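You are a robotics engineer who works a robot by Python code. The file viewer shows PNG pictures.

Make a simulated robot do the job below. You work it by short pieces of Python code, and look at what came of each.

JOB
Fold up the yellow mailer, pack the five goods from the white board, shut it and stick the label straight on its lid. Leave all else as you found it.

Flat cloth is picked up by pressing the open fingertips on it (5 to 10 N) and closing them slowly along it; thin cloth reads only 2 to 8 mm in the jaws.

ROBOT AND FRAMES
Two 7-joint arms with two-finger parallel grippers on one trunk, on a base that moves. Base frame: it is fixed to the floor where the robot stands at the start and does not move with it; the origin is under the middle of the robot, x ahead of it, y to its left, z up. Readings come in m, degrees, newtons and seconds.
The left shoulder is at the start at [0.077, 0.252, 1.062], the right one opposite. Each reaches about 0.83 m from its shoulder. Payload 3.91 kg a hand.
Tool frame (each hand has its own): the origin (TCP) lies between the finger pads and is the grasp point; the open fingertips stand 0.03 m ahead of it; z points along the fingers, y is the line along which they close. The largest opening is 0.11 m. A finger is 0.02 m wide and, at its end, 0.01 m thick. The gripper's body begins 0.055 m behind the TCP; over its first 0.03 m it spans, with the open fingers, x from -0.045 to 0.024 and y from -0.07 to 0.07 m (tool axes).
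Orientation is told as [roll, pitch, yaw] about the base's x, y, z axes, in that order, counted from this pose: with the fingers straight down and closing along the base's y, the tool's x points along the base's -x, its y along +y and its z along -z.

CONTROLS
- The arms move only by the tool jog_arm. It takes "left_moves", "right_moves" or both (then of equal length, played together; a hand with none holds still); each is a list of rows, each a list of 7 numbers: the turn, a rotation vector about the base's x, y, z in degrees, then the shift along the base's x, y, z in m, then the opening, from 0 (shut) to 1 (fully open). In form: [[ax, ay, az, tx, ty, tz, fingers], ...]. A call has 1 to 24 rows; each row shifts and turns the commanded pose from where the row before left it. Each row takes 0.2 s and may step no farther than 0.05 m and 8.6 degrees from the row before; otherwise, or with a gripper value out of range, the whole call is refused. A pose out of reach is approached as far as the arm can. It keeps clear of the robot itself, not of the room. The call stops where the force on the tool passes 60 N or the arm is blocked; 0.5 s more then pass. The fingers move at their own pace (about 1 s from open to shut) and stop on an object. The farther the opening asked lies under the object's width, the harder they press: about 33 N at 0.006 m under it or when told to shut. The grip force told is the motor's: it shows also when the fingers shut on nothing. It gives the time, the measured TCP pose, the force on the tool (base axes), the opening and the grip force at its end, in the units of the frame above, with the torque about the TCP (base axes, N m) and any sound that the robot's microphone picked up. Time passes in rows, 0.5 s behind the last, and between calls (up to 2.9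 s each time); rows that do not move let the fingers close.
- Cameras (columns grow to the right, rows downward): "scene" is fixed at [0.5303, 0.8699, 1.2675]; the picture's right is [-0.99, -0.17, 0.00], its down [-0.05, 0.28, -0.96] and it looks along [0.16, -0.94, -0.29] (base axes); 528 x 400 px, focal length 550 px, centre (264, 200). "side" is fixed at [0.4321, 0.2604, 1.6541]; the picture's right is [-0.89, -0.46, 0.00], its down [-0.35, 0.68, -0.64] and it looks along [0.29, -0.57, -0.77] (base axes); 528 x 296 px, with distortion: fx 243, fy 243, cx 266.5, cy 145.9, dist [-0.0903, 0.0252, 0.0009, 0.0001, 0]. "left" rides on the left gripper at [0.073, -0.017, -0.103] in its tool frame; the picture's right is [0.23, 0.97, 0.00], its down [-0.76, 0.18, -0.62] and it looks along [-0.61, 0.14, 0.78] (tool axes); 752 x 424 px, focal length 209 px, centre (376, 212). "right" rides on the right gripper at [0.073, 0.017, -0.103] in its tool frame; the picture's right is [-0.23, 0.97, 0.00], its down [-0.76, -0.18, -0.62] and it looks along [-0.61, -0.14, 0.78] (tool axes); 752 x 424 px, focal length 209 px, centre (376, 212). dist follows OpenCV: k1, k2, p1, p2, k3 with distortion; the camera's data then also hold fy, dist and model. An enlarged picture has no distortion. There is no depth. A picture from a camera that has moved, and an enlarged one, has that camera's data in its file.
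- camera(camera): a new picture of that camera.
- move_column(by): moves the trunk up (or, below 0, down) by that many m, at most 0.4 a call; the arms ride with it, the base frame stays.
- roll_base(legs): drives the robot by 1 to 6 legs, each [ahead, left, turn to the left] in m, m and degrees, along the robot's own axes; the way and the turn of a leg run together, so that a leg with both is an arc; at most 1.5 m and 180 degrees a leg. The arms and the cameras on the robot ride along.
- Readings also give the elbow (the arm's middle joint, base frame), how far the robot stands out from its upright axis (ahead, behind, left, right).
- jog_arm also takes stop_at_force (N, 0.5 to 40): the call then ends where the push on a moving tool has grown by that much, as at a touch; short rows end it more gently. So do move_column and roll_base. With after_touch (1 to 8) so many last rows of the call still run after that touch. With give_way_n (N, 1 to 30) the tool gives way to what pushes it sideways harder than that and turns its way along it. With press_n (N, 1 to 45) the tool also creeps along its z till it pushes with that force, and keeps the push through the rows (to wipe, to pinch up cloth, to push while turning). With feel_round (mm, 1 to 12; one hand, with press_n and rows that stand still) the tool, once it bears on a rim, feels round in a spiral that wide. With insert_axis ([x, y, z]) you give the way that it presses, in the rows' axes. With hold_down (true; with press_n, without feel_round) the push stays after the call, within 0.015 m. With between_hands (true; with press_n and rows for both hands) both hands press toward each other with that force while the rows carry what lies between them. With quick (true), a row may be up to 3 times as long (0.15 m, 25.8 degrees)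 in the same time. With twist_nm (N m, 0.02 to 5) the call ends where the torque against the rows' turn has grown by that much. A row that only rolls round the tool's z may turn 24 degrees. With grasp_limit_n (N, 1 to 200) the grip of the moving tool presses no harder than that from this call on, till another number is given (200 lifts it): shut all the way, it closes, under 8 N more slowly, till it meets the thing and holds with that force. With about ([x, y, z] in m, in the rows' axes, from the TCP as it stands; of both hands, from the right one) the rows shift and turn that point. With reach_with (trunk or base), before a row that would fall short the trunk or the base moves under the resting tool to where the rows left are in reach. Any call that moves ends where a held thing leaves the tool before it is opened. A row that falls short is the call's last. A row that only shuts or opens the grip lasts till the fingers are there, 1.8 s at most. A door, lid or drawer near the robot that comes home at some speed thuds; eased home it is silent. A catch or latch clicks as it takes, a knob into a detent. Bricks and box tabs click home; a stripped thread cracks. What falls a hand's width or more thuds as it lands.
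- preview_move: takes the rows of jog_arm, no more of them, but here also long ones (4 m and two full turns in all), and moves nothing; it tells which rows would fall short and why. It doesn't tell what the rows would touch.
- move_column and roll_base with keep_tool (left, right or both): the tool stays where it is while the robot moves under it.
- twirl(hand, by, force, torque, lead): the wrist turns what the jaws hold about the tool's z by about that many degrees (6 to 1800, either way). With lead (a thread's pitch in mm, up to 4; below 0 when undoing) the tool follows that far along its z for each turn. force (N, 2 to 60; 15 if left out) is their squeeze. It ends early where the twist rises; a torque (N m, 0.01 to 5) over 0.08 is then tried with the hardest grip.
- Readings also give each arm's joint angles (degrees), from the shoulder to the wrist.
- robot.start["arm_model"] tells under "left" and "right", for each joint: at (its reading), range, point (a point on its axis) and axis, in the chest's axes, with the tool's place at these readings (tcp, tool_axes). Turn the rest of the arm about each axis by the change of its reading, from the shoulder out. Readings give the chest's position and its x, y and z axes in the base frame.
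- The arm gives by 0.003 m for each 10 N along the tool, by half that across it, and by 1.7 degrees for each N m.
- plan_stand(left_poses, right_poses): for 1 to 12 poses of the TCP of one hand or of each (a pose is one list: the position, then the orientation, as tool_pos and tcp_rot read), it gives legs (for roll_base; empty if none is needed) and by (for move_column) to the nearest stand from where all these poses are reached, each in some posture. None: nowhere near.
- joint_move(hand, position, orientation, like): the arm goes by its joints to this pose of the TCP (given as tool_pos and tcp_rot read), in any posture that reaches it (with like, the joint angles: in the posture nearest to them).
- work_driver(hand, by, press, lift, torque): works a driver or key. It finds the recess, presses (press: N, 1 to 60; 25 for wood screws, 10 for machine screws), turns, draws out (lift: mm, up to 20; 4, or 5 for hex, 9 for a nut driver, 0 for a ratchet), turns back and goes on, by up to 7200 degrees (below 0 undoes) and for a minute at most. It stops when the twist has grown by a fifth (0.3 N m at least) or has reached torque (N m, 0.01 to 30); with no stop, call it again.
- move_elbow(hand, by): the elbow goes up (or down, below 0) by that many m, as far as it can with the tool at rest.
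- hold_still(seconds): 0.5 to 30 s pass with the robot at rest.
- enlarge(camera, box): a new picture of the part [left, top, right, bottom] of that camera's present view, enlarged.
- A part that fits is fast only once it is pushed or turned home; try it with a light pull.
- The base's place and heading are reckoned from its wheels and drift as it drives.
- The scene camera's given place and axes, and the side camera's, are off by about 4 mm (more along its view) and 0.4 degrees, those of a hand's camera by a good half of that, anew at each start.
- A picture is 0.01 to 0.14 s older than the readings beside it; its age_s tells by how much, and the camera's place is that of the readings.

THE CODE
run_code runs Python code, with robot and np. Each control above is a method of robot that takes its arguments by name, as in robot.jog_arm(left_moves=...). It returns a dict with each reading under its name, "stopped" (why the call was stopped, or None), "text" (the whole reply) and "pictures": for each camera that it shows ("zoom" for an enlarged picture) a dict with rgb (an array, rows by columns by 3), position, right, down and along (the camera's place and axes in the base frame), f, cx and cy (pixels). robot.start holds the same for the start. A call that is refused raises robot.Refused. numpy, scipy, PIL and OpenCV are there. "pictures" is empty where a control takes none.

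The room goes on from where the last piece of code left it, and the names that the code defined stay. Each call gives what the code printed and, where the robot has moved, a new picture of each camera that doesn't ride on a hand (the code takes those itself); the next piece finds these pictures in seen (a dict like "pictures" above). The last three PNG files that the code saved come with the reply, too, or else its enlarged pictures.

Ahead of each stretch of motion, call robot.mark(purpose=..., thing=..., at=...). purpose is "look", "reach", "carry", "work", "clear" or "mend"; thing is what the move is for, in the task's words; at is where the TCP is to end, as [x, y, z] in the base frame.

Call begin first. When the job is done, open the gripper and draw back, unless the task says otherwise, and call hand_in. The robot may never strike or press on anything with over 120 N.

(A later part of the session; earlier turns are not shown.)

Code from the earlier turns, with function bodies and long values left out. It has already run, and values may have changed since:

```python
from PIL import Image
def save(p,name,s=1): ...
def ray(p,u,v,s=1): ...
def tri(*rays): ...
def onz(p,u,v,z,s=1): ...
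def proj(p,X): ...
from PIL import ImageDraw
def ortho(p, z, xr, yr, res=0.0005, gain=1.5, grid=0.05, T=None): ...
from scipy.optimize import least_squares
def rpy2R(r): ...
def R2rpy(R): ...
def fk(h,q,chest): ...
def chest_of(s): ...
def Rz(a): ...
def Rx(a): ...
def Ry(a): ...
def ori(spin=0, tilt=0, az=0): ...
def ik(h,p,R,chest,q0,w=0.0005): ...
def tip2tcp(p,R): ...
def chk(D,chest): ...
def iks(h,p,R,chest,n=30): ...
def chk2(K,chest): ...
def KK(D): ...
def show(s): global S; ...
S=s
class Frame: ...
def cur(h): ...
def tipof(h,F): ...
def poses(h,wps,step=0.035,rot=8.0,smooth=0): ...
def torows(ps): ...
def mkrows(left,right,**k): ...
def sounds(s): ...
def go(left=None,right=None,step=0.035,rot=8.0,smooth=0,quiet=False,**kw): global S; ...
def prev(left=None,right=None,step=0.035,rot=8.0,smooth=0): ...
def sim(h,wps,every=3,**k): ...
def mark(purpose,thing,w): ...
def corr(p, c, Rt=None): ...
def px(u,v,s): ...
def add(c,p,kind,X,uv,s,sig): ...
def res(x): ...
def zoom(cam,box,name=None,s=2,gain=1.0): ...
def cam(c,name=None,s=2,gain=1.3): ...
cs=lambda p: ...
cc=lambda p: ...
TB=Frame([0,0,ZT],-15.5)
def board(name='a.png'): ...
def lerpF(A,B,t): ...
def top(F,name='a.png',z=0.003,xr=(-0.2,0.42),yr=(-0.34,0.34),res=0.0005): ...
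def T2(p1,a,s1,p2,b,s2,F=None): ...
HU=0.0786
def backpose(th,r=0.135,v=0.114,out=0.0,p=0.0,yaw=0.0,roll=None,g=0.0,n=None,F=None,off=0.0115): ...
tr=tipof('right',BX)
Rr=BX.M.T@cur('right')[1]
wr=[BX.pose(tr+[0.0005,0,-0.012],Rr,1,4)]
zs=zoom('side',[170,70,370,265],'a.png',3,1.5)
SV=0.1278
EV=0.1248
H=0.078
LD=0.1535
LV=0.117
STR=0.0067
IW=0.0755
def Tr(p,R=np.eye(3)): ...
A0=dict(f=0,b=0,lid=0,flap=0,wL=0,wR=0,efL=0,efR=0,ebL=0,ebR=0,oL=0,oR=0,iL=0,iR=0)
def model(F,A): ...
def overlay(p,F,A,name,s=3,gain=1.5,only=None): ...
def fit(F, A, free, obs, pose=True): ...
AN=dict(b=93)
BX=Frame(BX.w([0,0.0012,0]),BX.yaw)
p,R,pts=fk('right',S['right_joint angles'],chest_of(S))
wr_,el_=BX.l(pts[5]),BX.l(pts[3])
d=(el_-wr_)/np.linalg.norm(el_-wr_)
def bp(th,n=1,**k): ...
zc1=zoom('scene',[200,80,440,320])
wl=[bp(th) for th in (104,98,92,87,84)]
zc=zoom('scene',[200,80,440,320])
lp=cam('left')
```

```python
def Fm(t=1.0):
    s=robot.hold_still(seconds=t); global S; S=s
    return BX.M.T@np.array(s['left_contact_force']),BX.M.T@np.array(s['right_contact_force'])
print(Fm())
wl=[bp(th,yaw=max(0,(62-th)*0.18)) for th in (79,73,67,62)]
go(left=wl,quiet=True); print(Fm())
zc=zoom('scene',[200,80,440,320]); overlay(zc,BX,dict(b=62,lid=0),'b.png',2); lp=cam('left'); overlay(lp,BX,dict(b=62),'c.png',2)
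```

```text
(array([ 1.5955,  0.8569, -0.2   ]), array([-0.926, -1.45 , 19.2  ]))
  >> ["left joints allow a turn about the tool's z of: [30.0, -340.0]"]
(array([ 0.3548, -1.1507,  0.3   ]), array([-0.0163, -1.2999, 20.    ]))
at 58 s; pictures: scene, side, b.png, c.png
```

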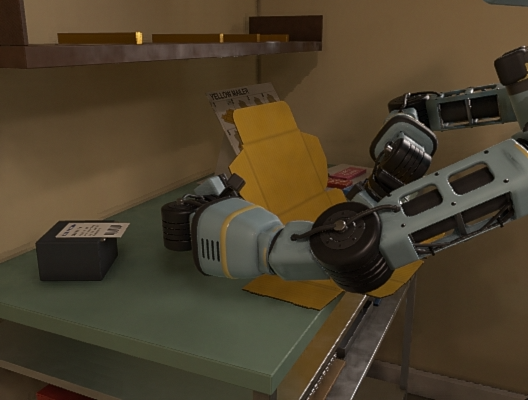

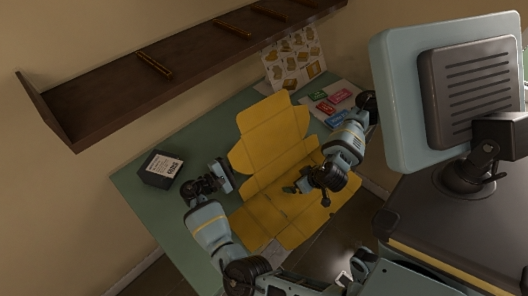

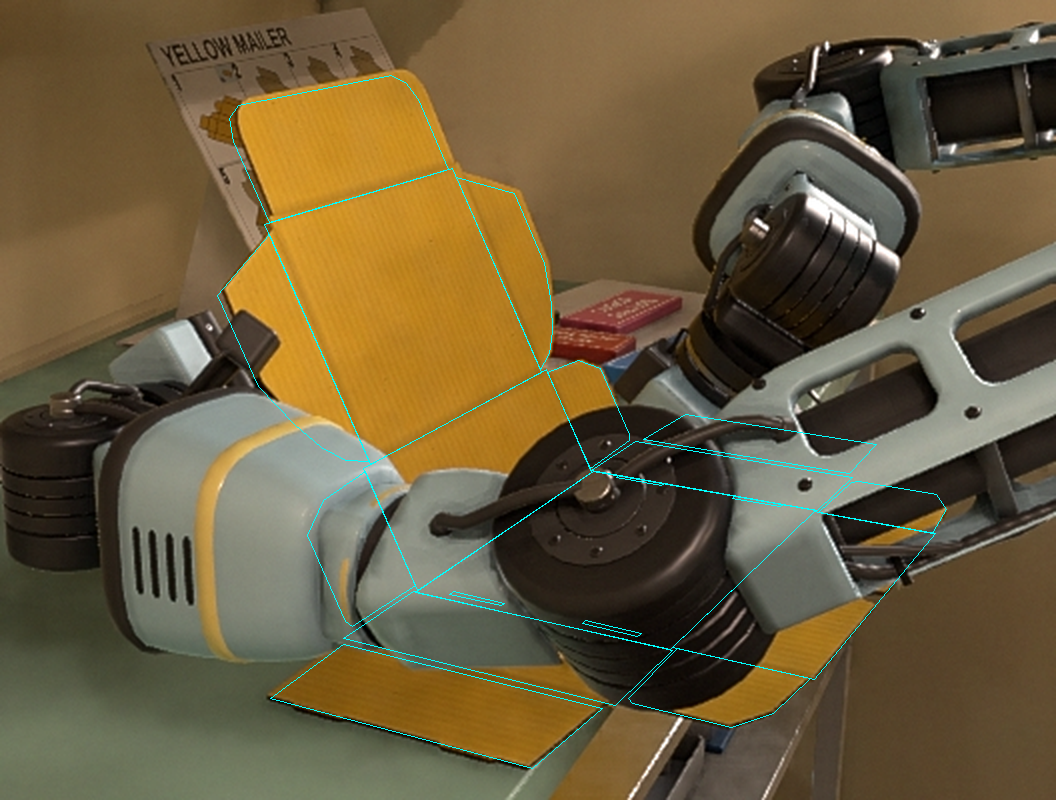

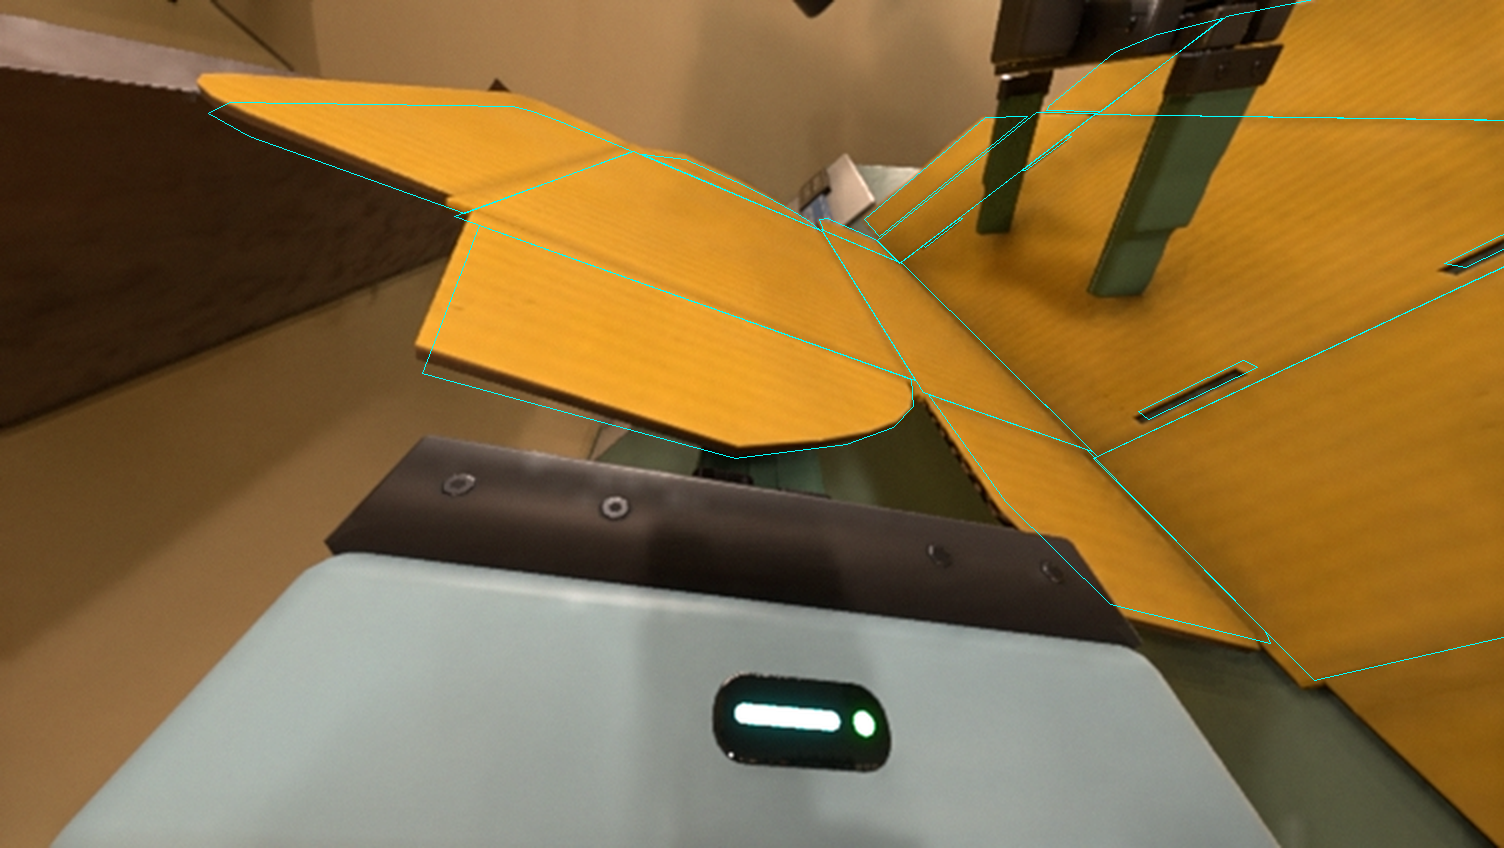

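```python
Rs=ori(90,14,90)
print(Rs)
wr=[BX.pose((0.015,-0.015,0.03),ori(5,33,3),0.95,2),BX.pose((0.02,-0.14,0.05),ori(45,20,35),0.75),BX.pose((0.036,-0.25,0.025),Rs,0.5),BX.pose((0.036,-0.255,0.009),Rs,0.5,2)]
prev(right=wr); sim('right',wr)
```

```text
[[-0.     -1.      0.    ]
 [-0.9703  0.      0.2419]
 [-0.2419  0.     -0.9703]]
rows 16 every row is in reach
0 [ 104.   13. -101.  116.   41.  -96.  111.] e 0.000 0.0 el [ 0.51 -0.35  0.23] wr [ 0.46 -0.05  0.19]
3 [108.  23. -99. 124.  48. -91.  99.] e 0.000 0.0 el [ 0.5  -0.4   0.26] wr [ 0.46 -0.1   0.22]
6 [112.  39. -99. 130.  57. -77.  70.] e 0.000 0.0 el [ 0.46 -0.49  0.28] wr [ 0.49 -0.18  0.24]
9 [ 115.   53. -100.  129.   71.  -68.   34.] e 0.000 0.0 el [ 0.41 -0.55  0.3 ] wr [ 0.51 -0.26  0.25]
12 [ 115.   61. -101.  122.   85.  -65.   -7.] e 0.000 0.0 el [ 0.38 -0.58  0.3 ] wr [ 0.55 -0.32  0.25]
15 [ 113.   64. -101.  116.   92.  -67.  -33.] e 0.000 0.0 el [ 0.36 -0.59  0.29] wr [ 0.57 -0.37  0.23]
16 [ 112.   64. -102.  115.   91.  -66.  -34.] e 0.000 0.0 el [ 0.36 -0.59  0.29] wr [ 0.57 -0.37  0.22]
at 58 s; pictures: scene, side
```

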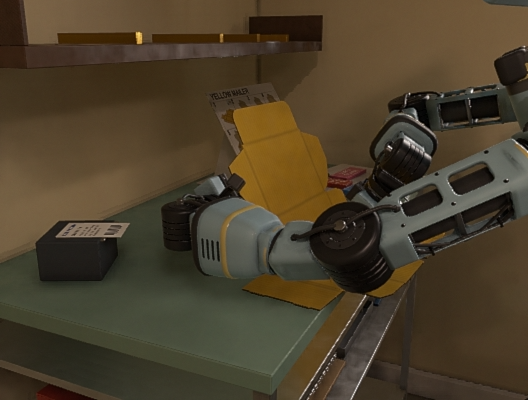

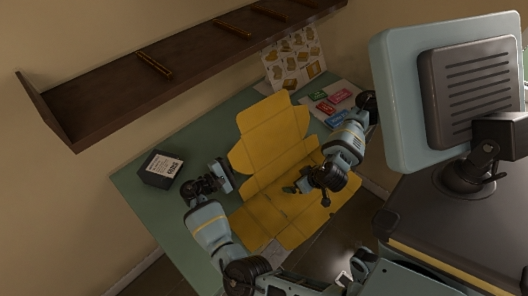

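```python
wr=[BX.pose((0.015,-0.015,0.04),ori(5,33,3),0.95,2),BX.pose((0.02,-0.14,0.055),ori(45,20,35),0.75),BX.pose((0.033,-0.253,0.025),Rs,0.5)]
mark('reach','right side flap of the yellow mailer',BX.pose((0.033,-0.255,0.0055),Rs,0.5))
go(right=wr,smooth=1,quiet=True); print(tipof('right',BX),S['right_contact_force'])
go(right=[BX.pose((0.033,-0.255,0.006),Rs,0.5,2),BX.pose((0.033,-0.255,0.006),Rs,0.5,5)],press_n=22,insert_axis=[0,0,-1],hold_down=True); print(tipof('right',BX))
zs=zoom('side',[170,70,370,265]); overlay(zs,BX,dict(b=62),'a.png')
```

```text
>> ["right joints allow a turn about the tool's z of: [200.0, -140.0]"]
[ 0.031  -0.2526  0.0139] [1.1, -0.7, 0.4]
  >> ["right joints allow a turn about the tool's z of: [200.0, -130.0]"]
t 62.8 stopped: None
l pos [0.7268, -0.1309, 0.976] rot [-91.1, 35.7, -24.3] F [0.1, -0.3, -0.5] M [-0.02, 0.01, 0.02] w 0.0001 g 25.6 q [  80.   22.  -46.   48.  -41.   84. -146.] el [0.53 0.17 1.  ]
r pos [0.4637, -0.4618, 0.8937] rot [-0.1, -14.0, 68.2] F [-4.1, 2.3, 22.2] M [0.1, 0.24, -0.08] w 0.055 g 0.0 q [ 113.   64. -103.  116.   91.  -65.  -34.] el [ 0.19 -0.66  1.15]
[ 0.0335 -0.2544  0.0051]
at 63 s; pictures: scene, side, a.png
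```

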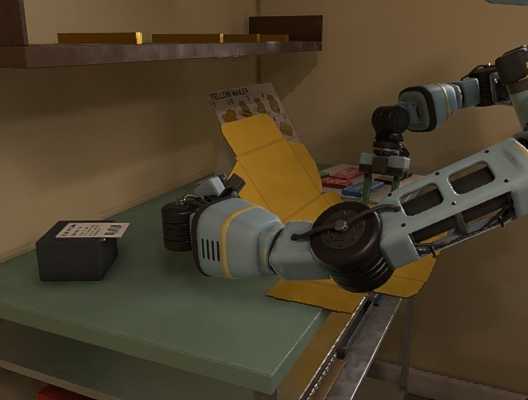

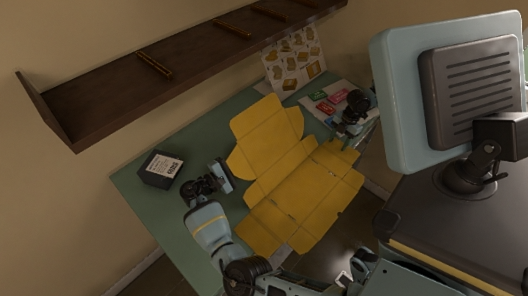

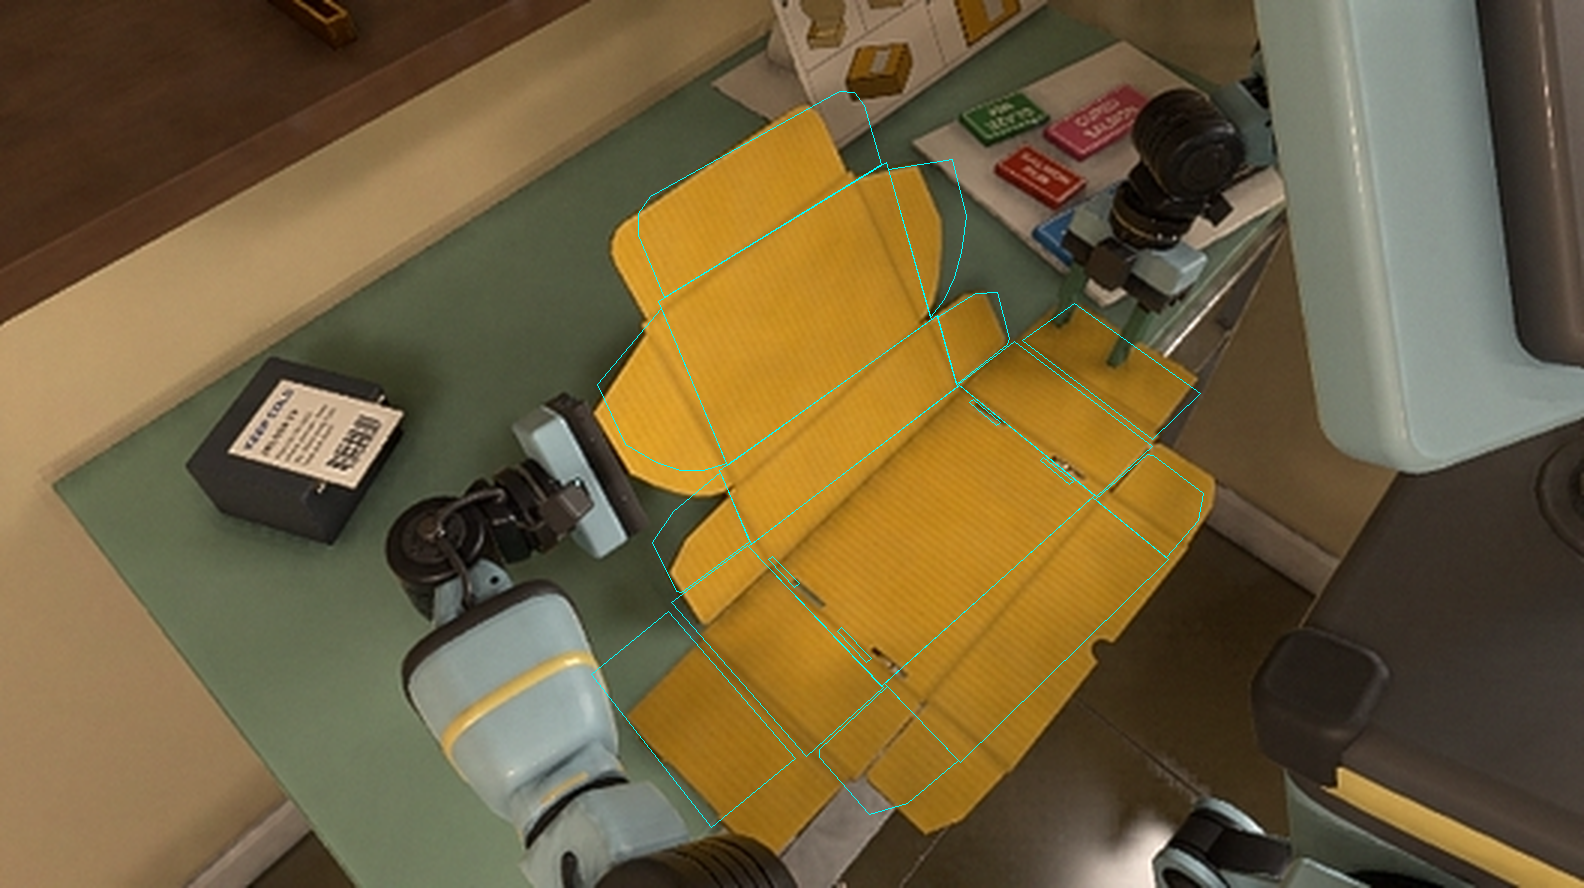

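```python
lp=cam('left','b.png'); zc=zoom('scene',[200,80,450,320],'c.png',2.5,1.5)
obs=[(zs,3,'sfL',1,(908,674)),(zs,3,'sbL',0,(826,605)),(zs,3,'efL',3,(925,833)),(zs,3,'efR',3,(1213,477)),(zs,3,'iR',2,(1197,376)),(zs,3,'iL',1,(627,717)),(zs,3,'lid',1,(642,322)),(zs,3,'lid',2,(852,172)),(zs,3,'wL',5,(595,412)),(zs,3,'wR',5,(918,165)),(zs,3,'ebL',3,(670,572)),(zs,3,'lid',0,(727,490))]
BX,AN=fit(BX,dict(b=55),['b','lid'],obs)
overlay(zs,BX,AN,'a.png'); overlay(lp,BX,AN,'b.png',2); overlay(zc,BX,AN,'c.png',2.5)
print(tipof('left',BX),tipof('right',BX))
```

```text
res mm [ 0.  -0.7  0.5 -1.1  0.2 -0.6 -0.9  0.8 -0.6  1.8 -0.7 -0.3  2.4  3.2 -0.1  0.8 -1.2  1.4 -1.8  0.5 -1.8 -0.7  4.  -3.3]
pose [ 0.55   -0.0622  0.    ] -0.84 {'b': 47.9, 'lid': 8.3}
[0.1796 0.1032 0.117 ] [ 0.0247 -0.2513  0.0051]
at 63 s; pictures: a.png, b.png, c.png
```

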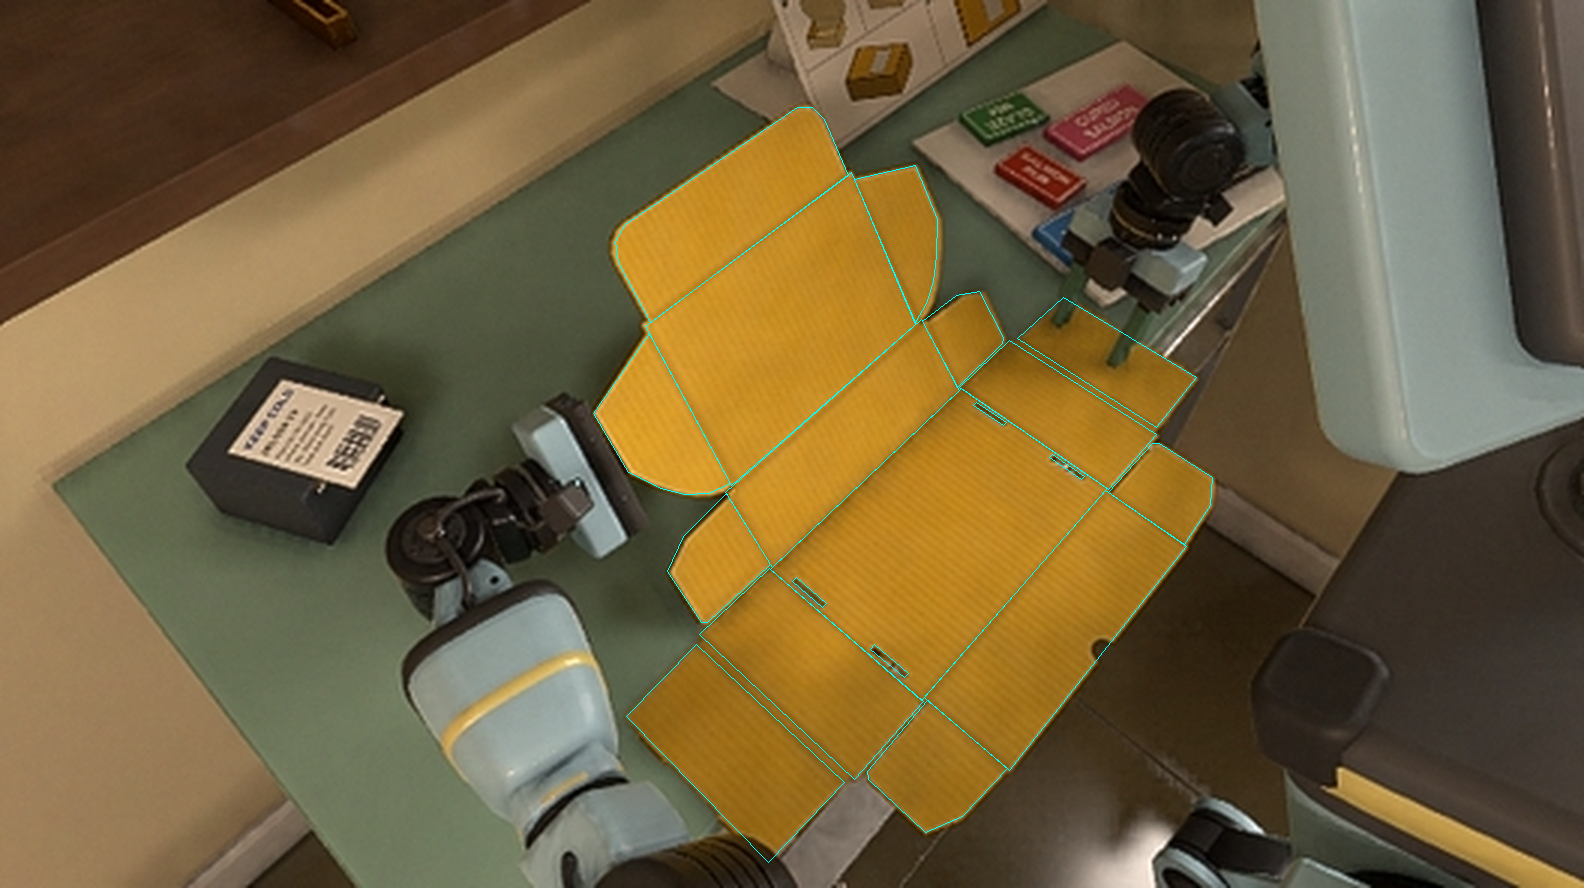

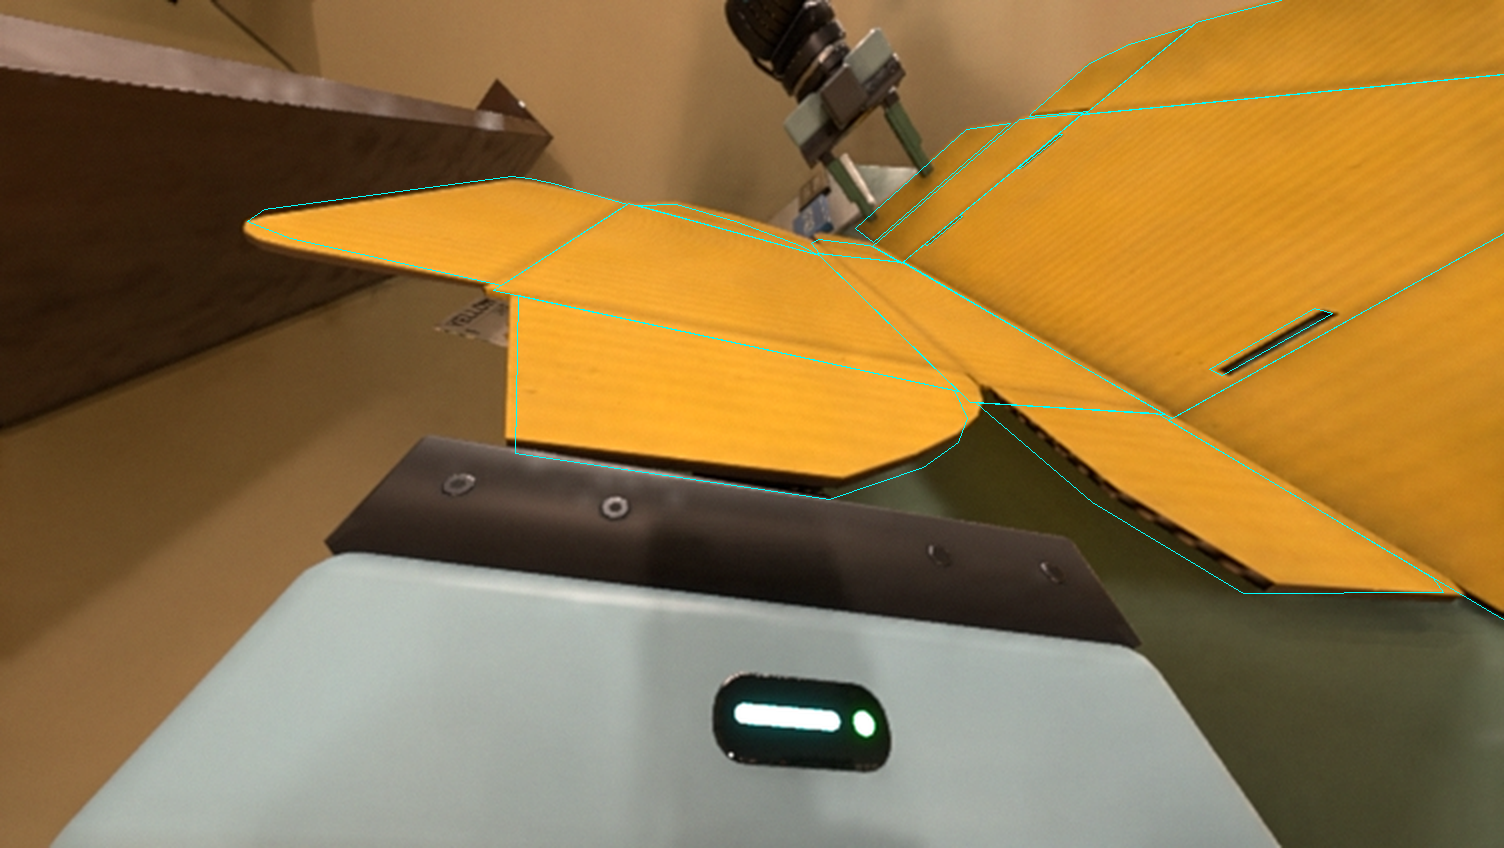

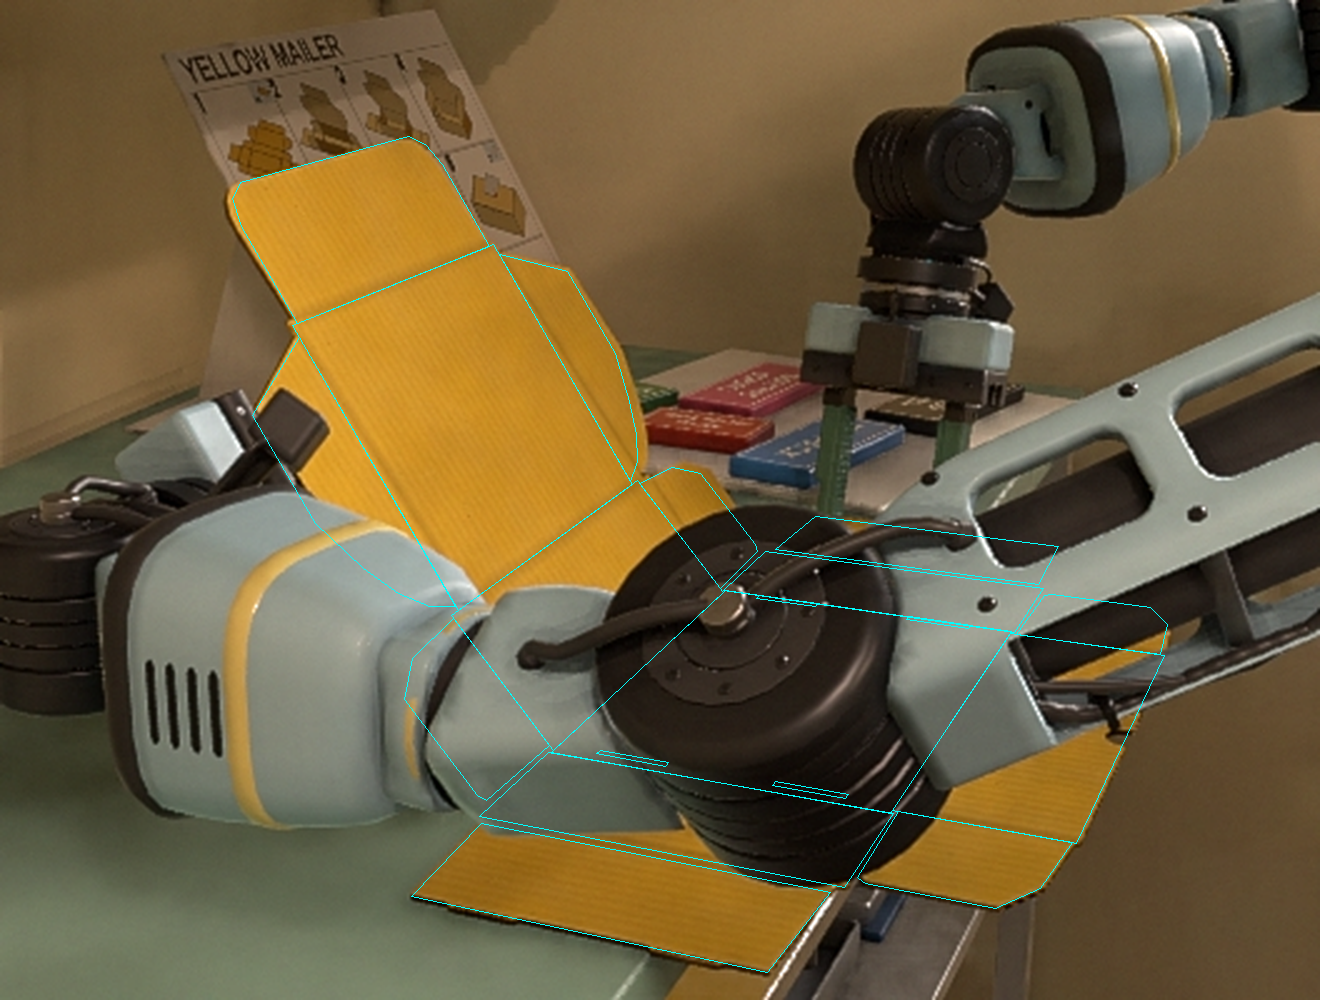

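```python
rp=cam('right','a.png'); zs=zoom('side',[250,60,528,296]); overlay(zs,BX,dict(b=150,lid=3),'b.png',3)
zc=zoom('scene',[300,0,528,400]); overlay(zc,BX,dict(b=150,lid=3),'c.png',2.5)
```

```text
at 63 s; pictures: a.png, b.png, c.png
```

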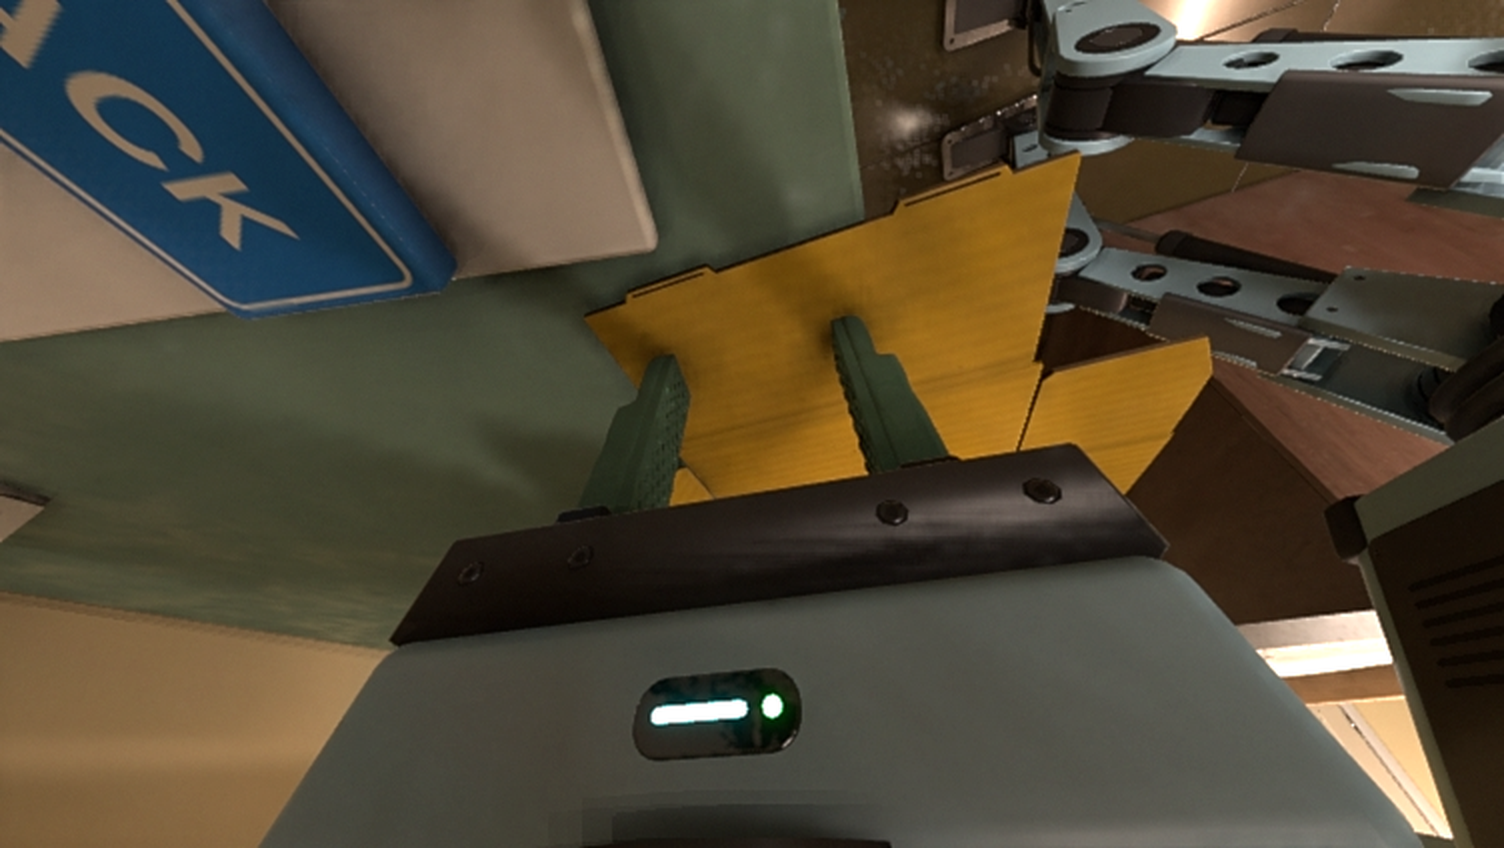

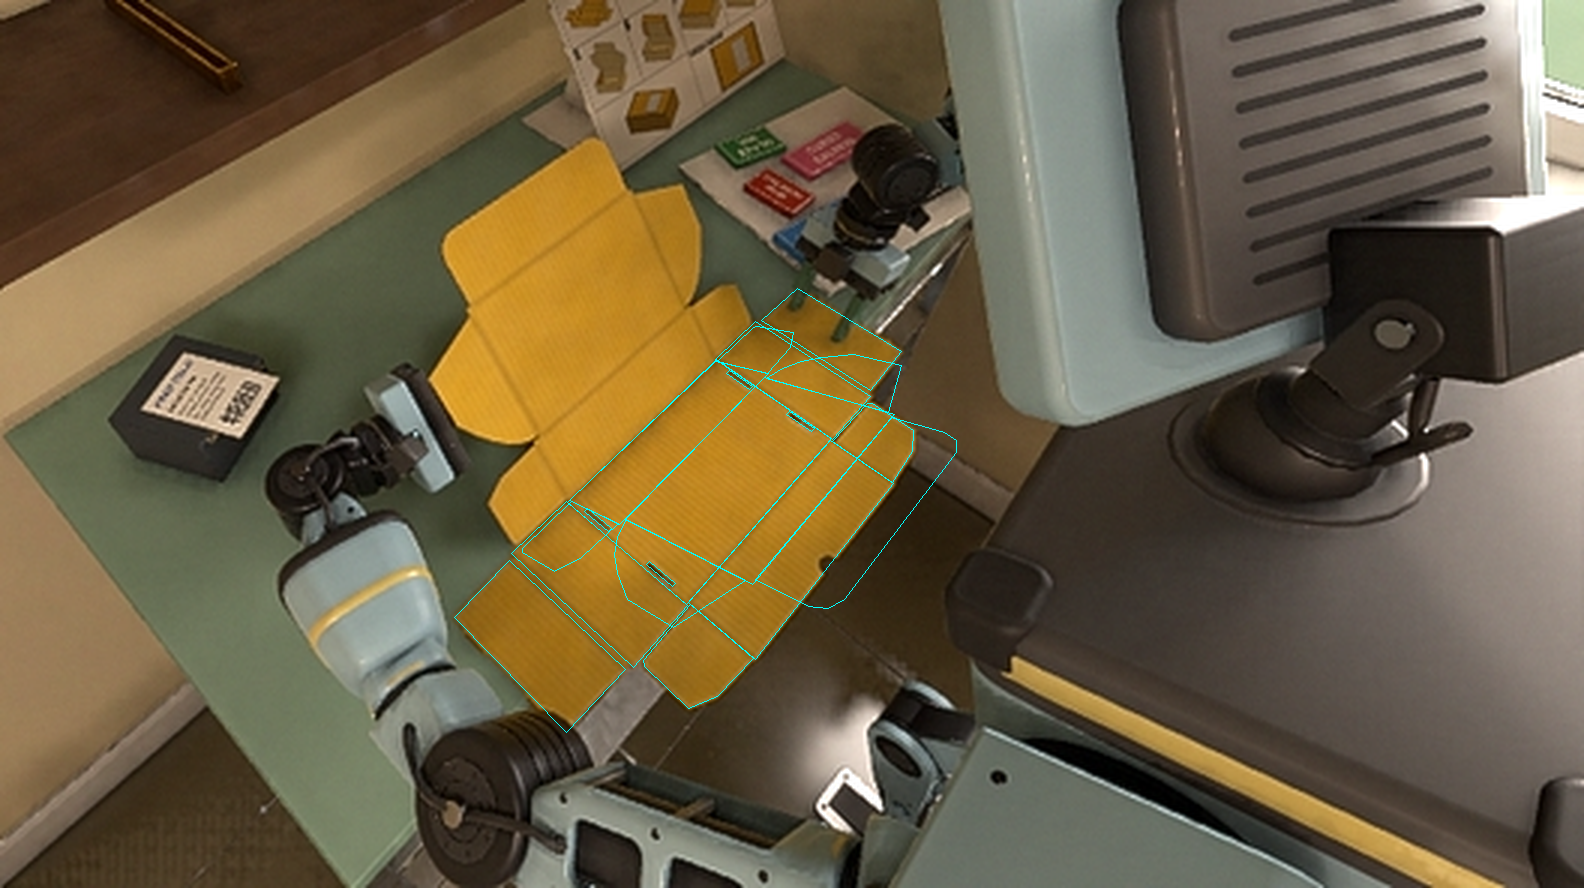

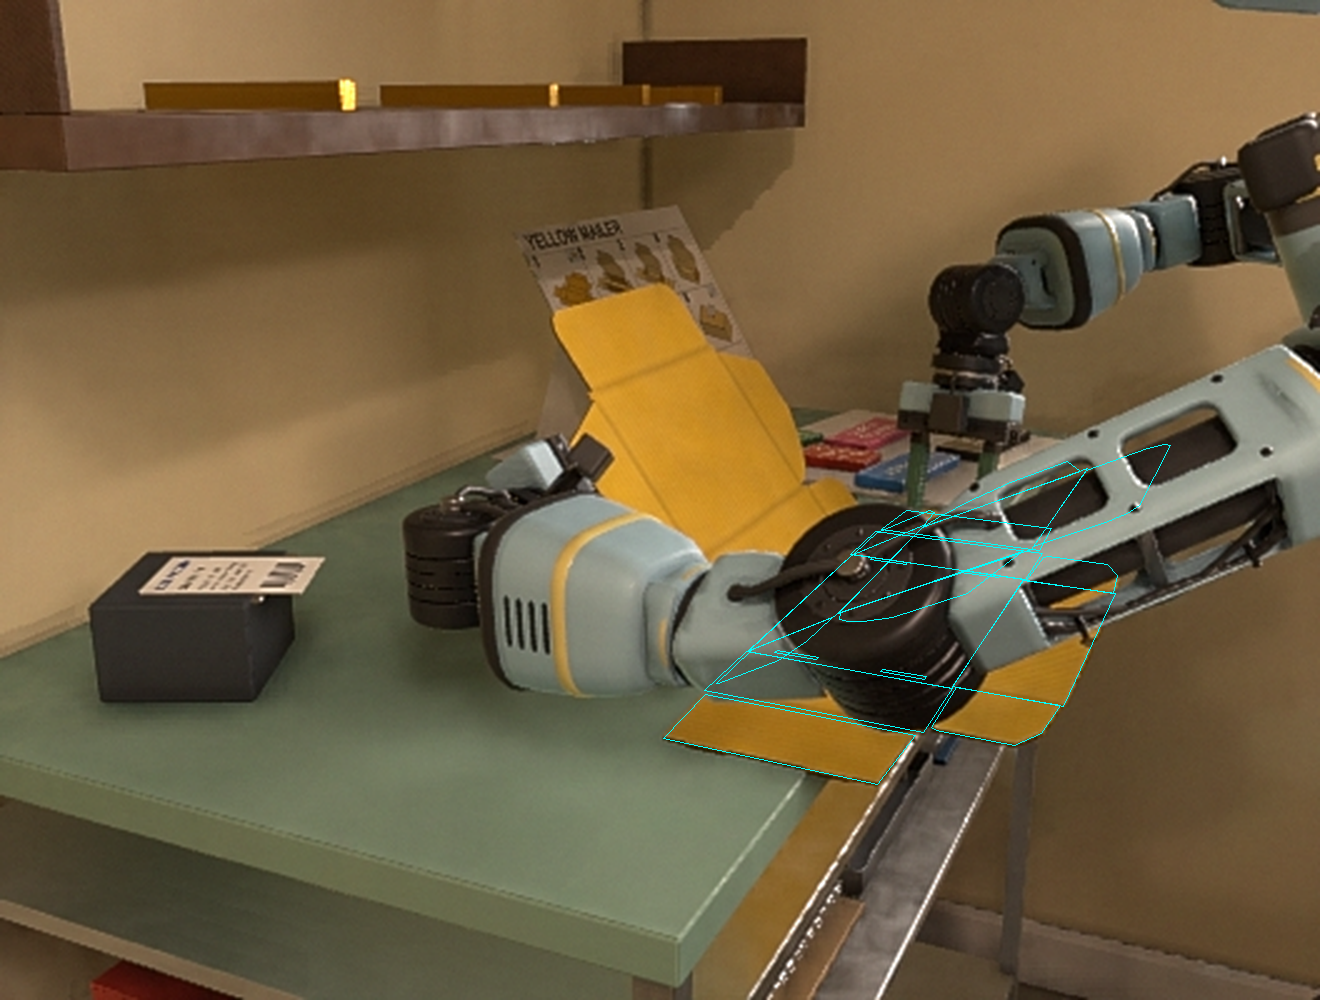

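```python
def bp2(th,n=1):
    r=np.interp(th,[55,100,125,162],[0.150,0.132,0.125,0.112]); out=np.interp(th,[55,70,110,162],[-3,3,16,38])
    roll=np.interp(th,[55,110,162],[54,68,72]); dr=np.radians(th-roll)
    off=0.0015+0.01*np.cos(np.radians(out))*(abs(np.cos(dr))+abs(np.sin(dr)))
    return backpose(th,r=r,v=np.interp(th,[55,110,162],[0.106,0.108,0.10]),out=out,roll=roll,off=off,n=n)
wl=[bp2(th) for th in list(range(60,160,7))+[162]]
prev(left=wl); sim('left',wl,every=2)
```

```text
rows 16 every row is in reach
0 [  80.   22.  -46.   49.  -41.   84. -146.] e 0.000 0.0 el [0.46 0.31 0.14] wr [0.76 0.26 0.11]
2 [  71.   31.  -43.   72.  -42.   70. -141.] e 0.000 0.0 el [0.42 0.36 0.12] wr [0.71 0.26 0.13]
4 [  70.   33.  -42.   77.  -41.   72. -143.] e 0.000 0.0 el [0.41 0.37 0.11] wr [0.69 0.26 0.13]
6 [  68.   36.  -43.   82.  -41.   74. -145.] e 0.000 0.0 el [0.4  0.38 0.11] wr [0.68 0.26 0.14]
8 [  67.   38.  -44.   88.  -44.   75. -146.] e 0.000 0.0 el [0.39 0.39 0.12] wr [0.66 0.26 0.15]
10 [  68.   41.  -46.   94.  -48.   76. -144.] e 0.000 0.0 el [0.38 0.41 0.12] wr [0.64 0.25 0.16]
12 [  68.   44.  -49.  100.  -54.   74. -140.] e 0.000 0.0 el [0.38 0.42 0.13] wr [0.62 0.24 0.17]
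14 [  69.   47.  -53.  107.  -63.   70. -134.] e 0.000 0.0 el [0.37 0.43 0.14] wr [0.6  0.22 0.17]
16 [  69.   49.  -56.  113.  -73.   65. -126.] e 0.000 0.0 el [0.36 0.44 0.14] wr [0.57 0.21 0.17]
at 63 s; pictures: scene, side
```

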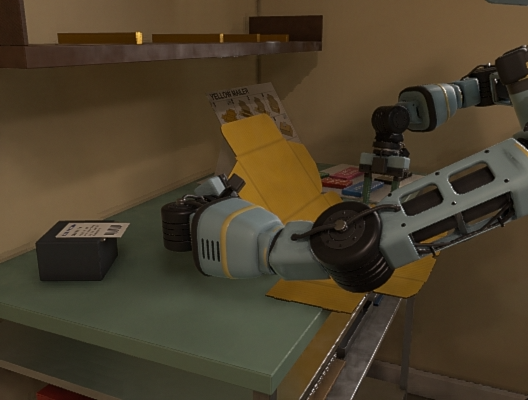

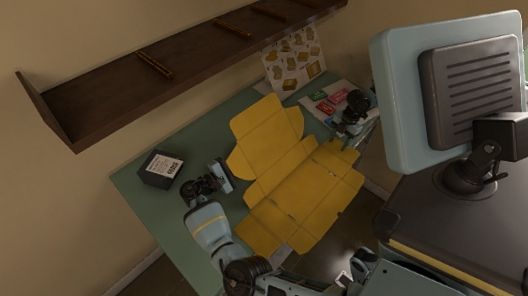

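```python
mark('work','back wall of the yellow mailer',wl[-1])
go(left=wl+[bp2(162,2)]); print(tipof('left',BX),tipof('right',BX))
zs=zoom('side',[170,100,390,285]); overlay(zs,BX,dict(b=162,lid=3),'a.png'); lp=cam('left'); overlay(lp,BX,dict(b=162,lid=3),'b.png',2)
```

```text
>> ["left joints allow a turn about the tool's z of: [40.0, -360.0]"]
t 66.6 stopped: None
l pos [0.531, -0.0828, 0.9272] rot [-53.0, 17.3, -16.1] F [3.8, 0.4, 14.6] M [-0.21, -0.03, 0.07] w 0.0001 g 25.4 q [  71.   50.  -57.  113.  -71.   63. -127.] el [0.47 0.33 1.01]
r pos [0.4638, -0.462, 0.8937] rot [-0.2, -14.0, 68.8] F [-3.8, 1.4, 22.0] M [0.08, 0.29, 0.24] w 0.055 g 0.1 q [ 113.   64. -103.  116.   91.  -66.  -34.] el [ 0.19 -0.66  1.15]
[-0.0233  0.1001  0.0505] [ 0.0249 -0.2515  0.0051]
at 68 s; pictures: scene, side, a.png, b.png
```

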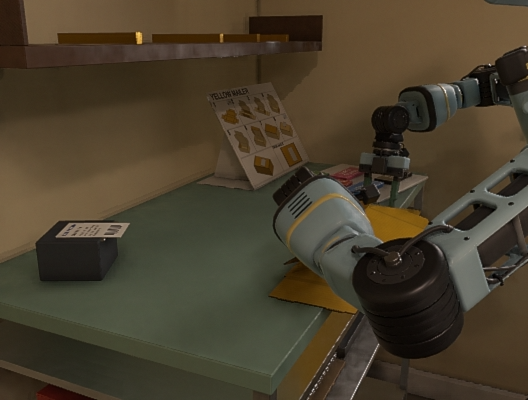

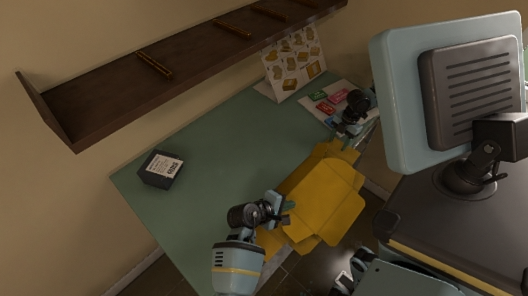

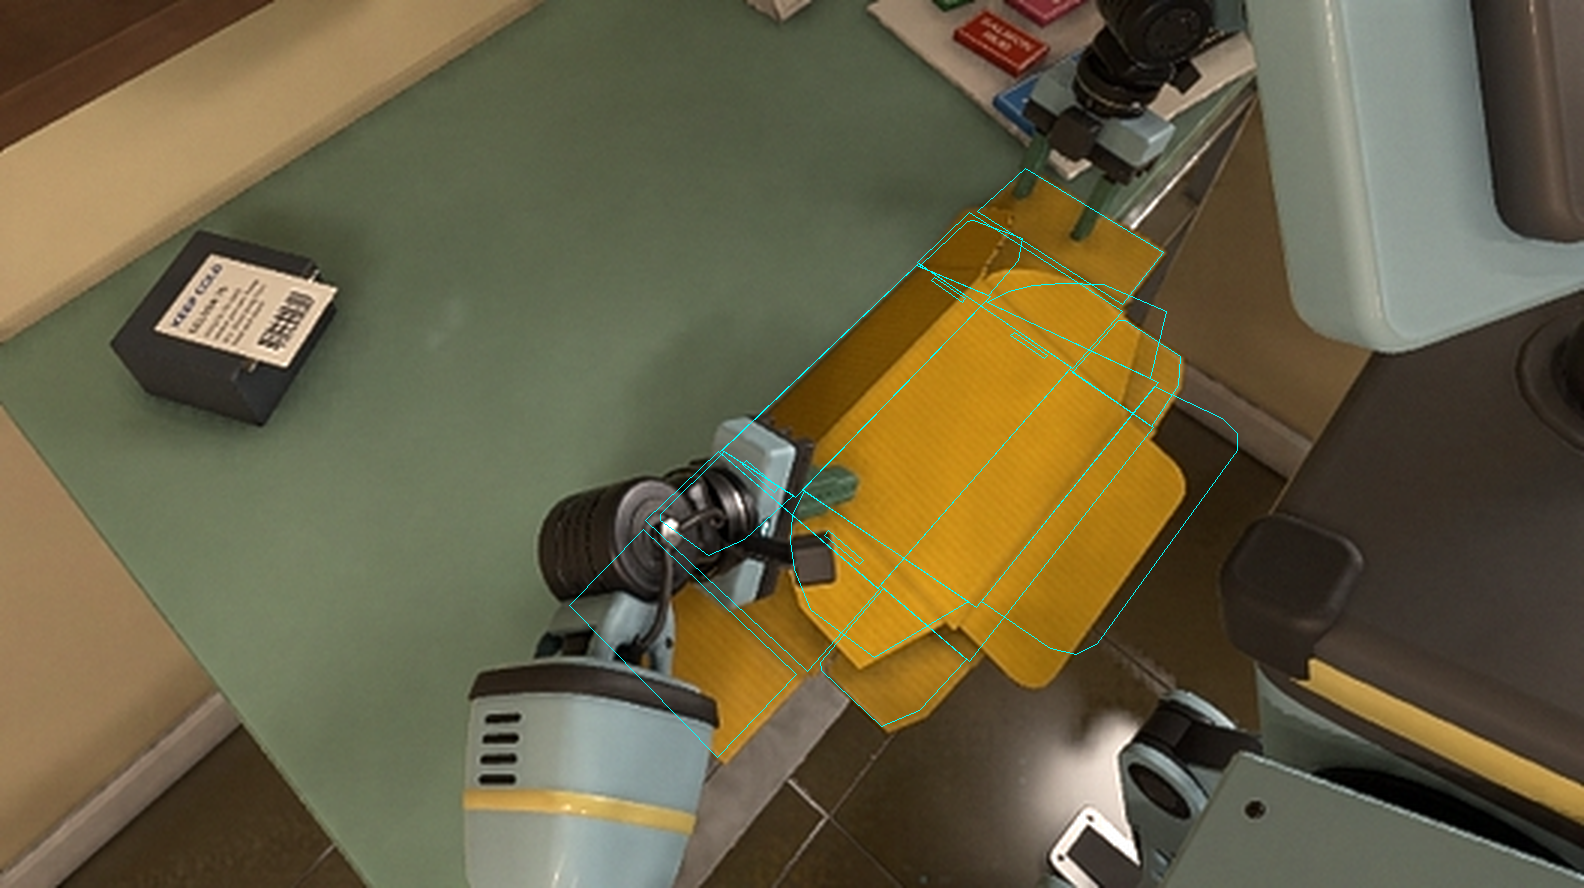

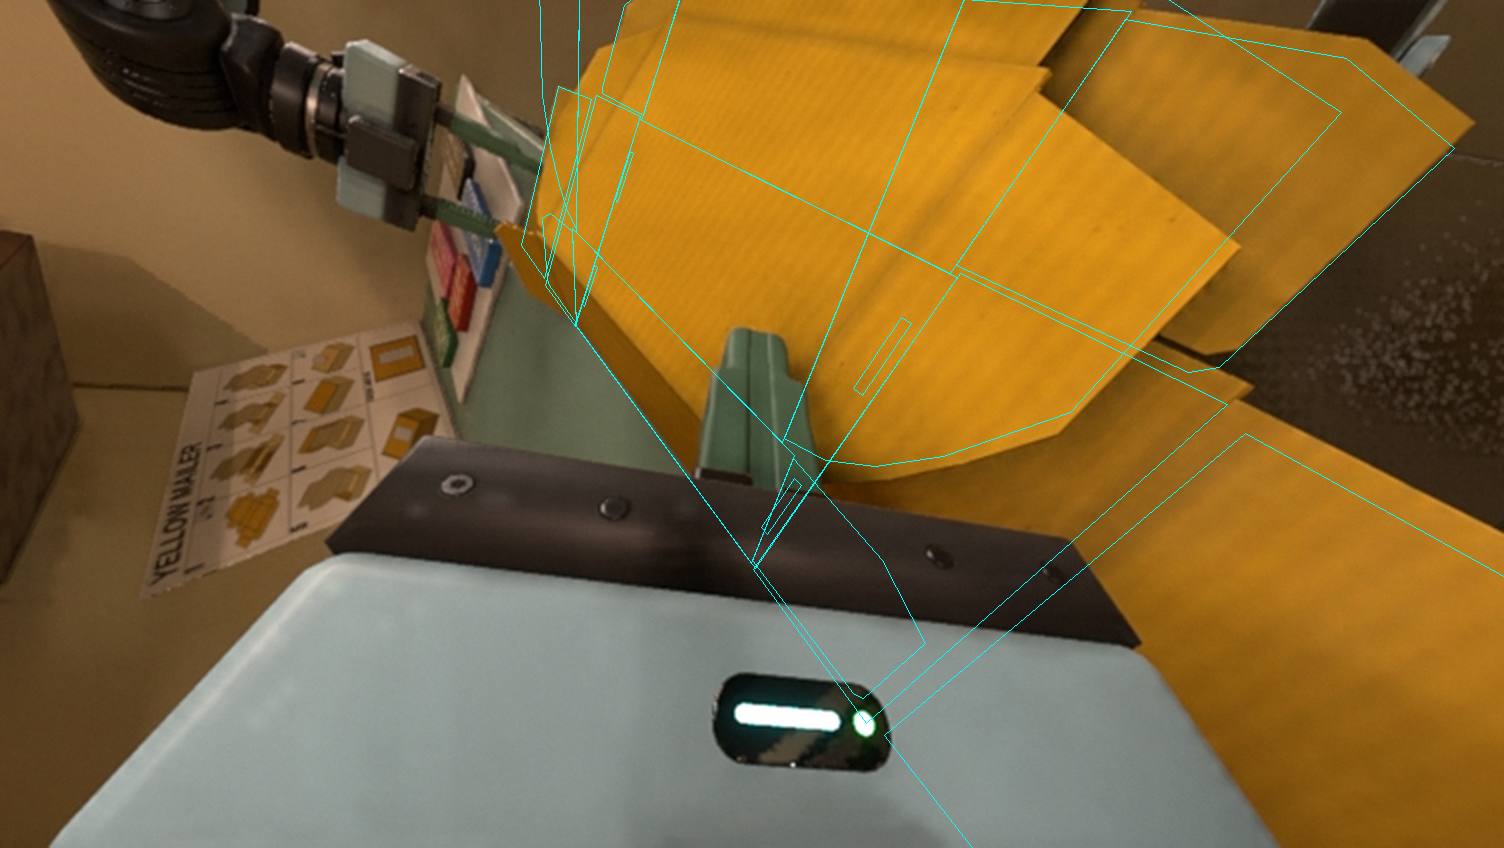

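```python
obs=[(zs,3,'efL',3,(890,732)),(zs,3,'efR',3,(1181,358)),(zs,3,'iR',2,(1165,252)),(zs,3,'iL',2,(724,762)),(zs,3,'lid',1,(956,628)),(zs,3,'wL',5,(862,668)),(zs,3,'wL',4,(806,618)),(zs,3,'ebR',3,(1015,218)),(zs,3,'lid',3,(968,290)),(lp,2,'wL',5,(1240,246)),(lp,2,'lid',1,(1050,68)),(lp,2,'efL',3,(1475,123)),(lp,2,'ebR',3,(498,224))]
BX,AN=fit(BX,dict(b=140,lid=50),['b','lid','wL'],obs)
overlay(zs,BX,AN,'a.png')
```

```text
res mm [ -1.2  -0.5  -0.8  -1.9  -3.   -0.5   0.9   2.9  -1.4  -1.4  -1.8   0.3  -4.4  -7.4   0.6   2.    7.9 -10.6   0.7   0.2  -4.1  -0.4   2.7  -2.3  17.7   0.2]
pose [ 0.5475 -0.0608  0.    ] 0.01 {'b': 141.5, 'lid': 52.6, 'wL': 0.7}
at 68 s; pictures: a.png
```

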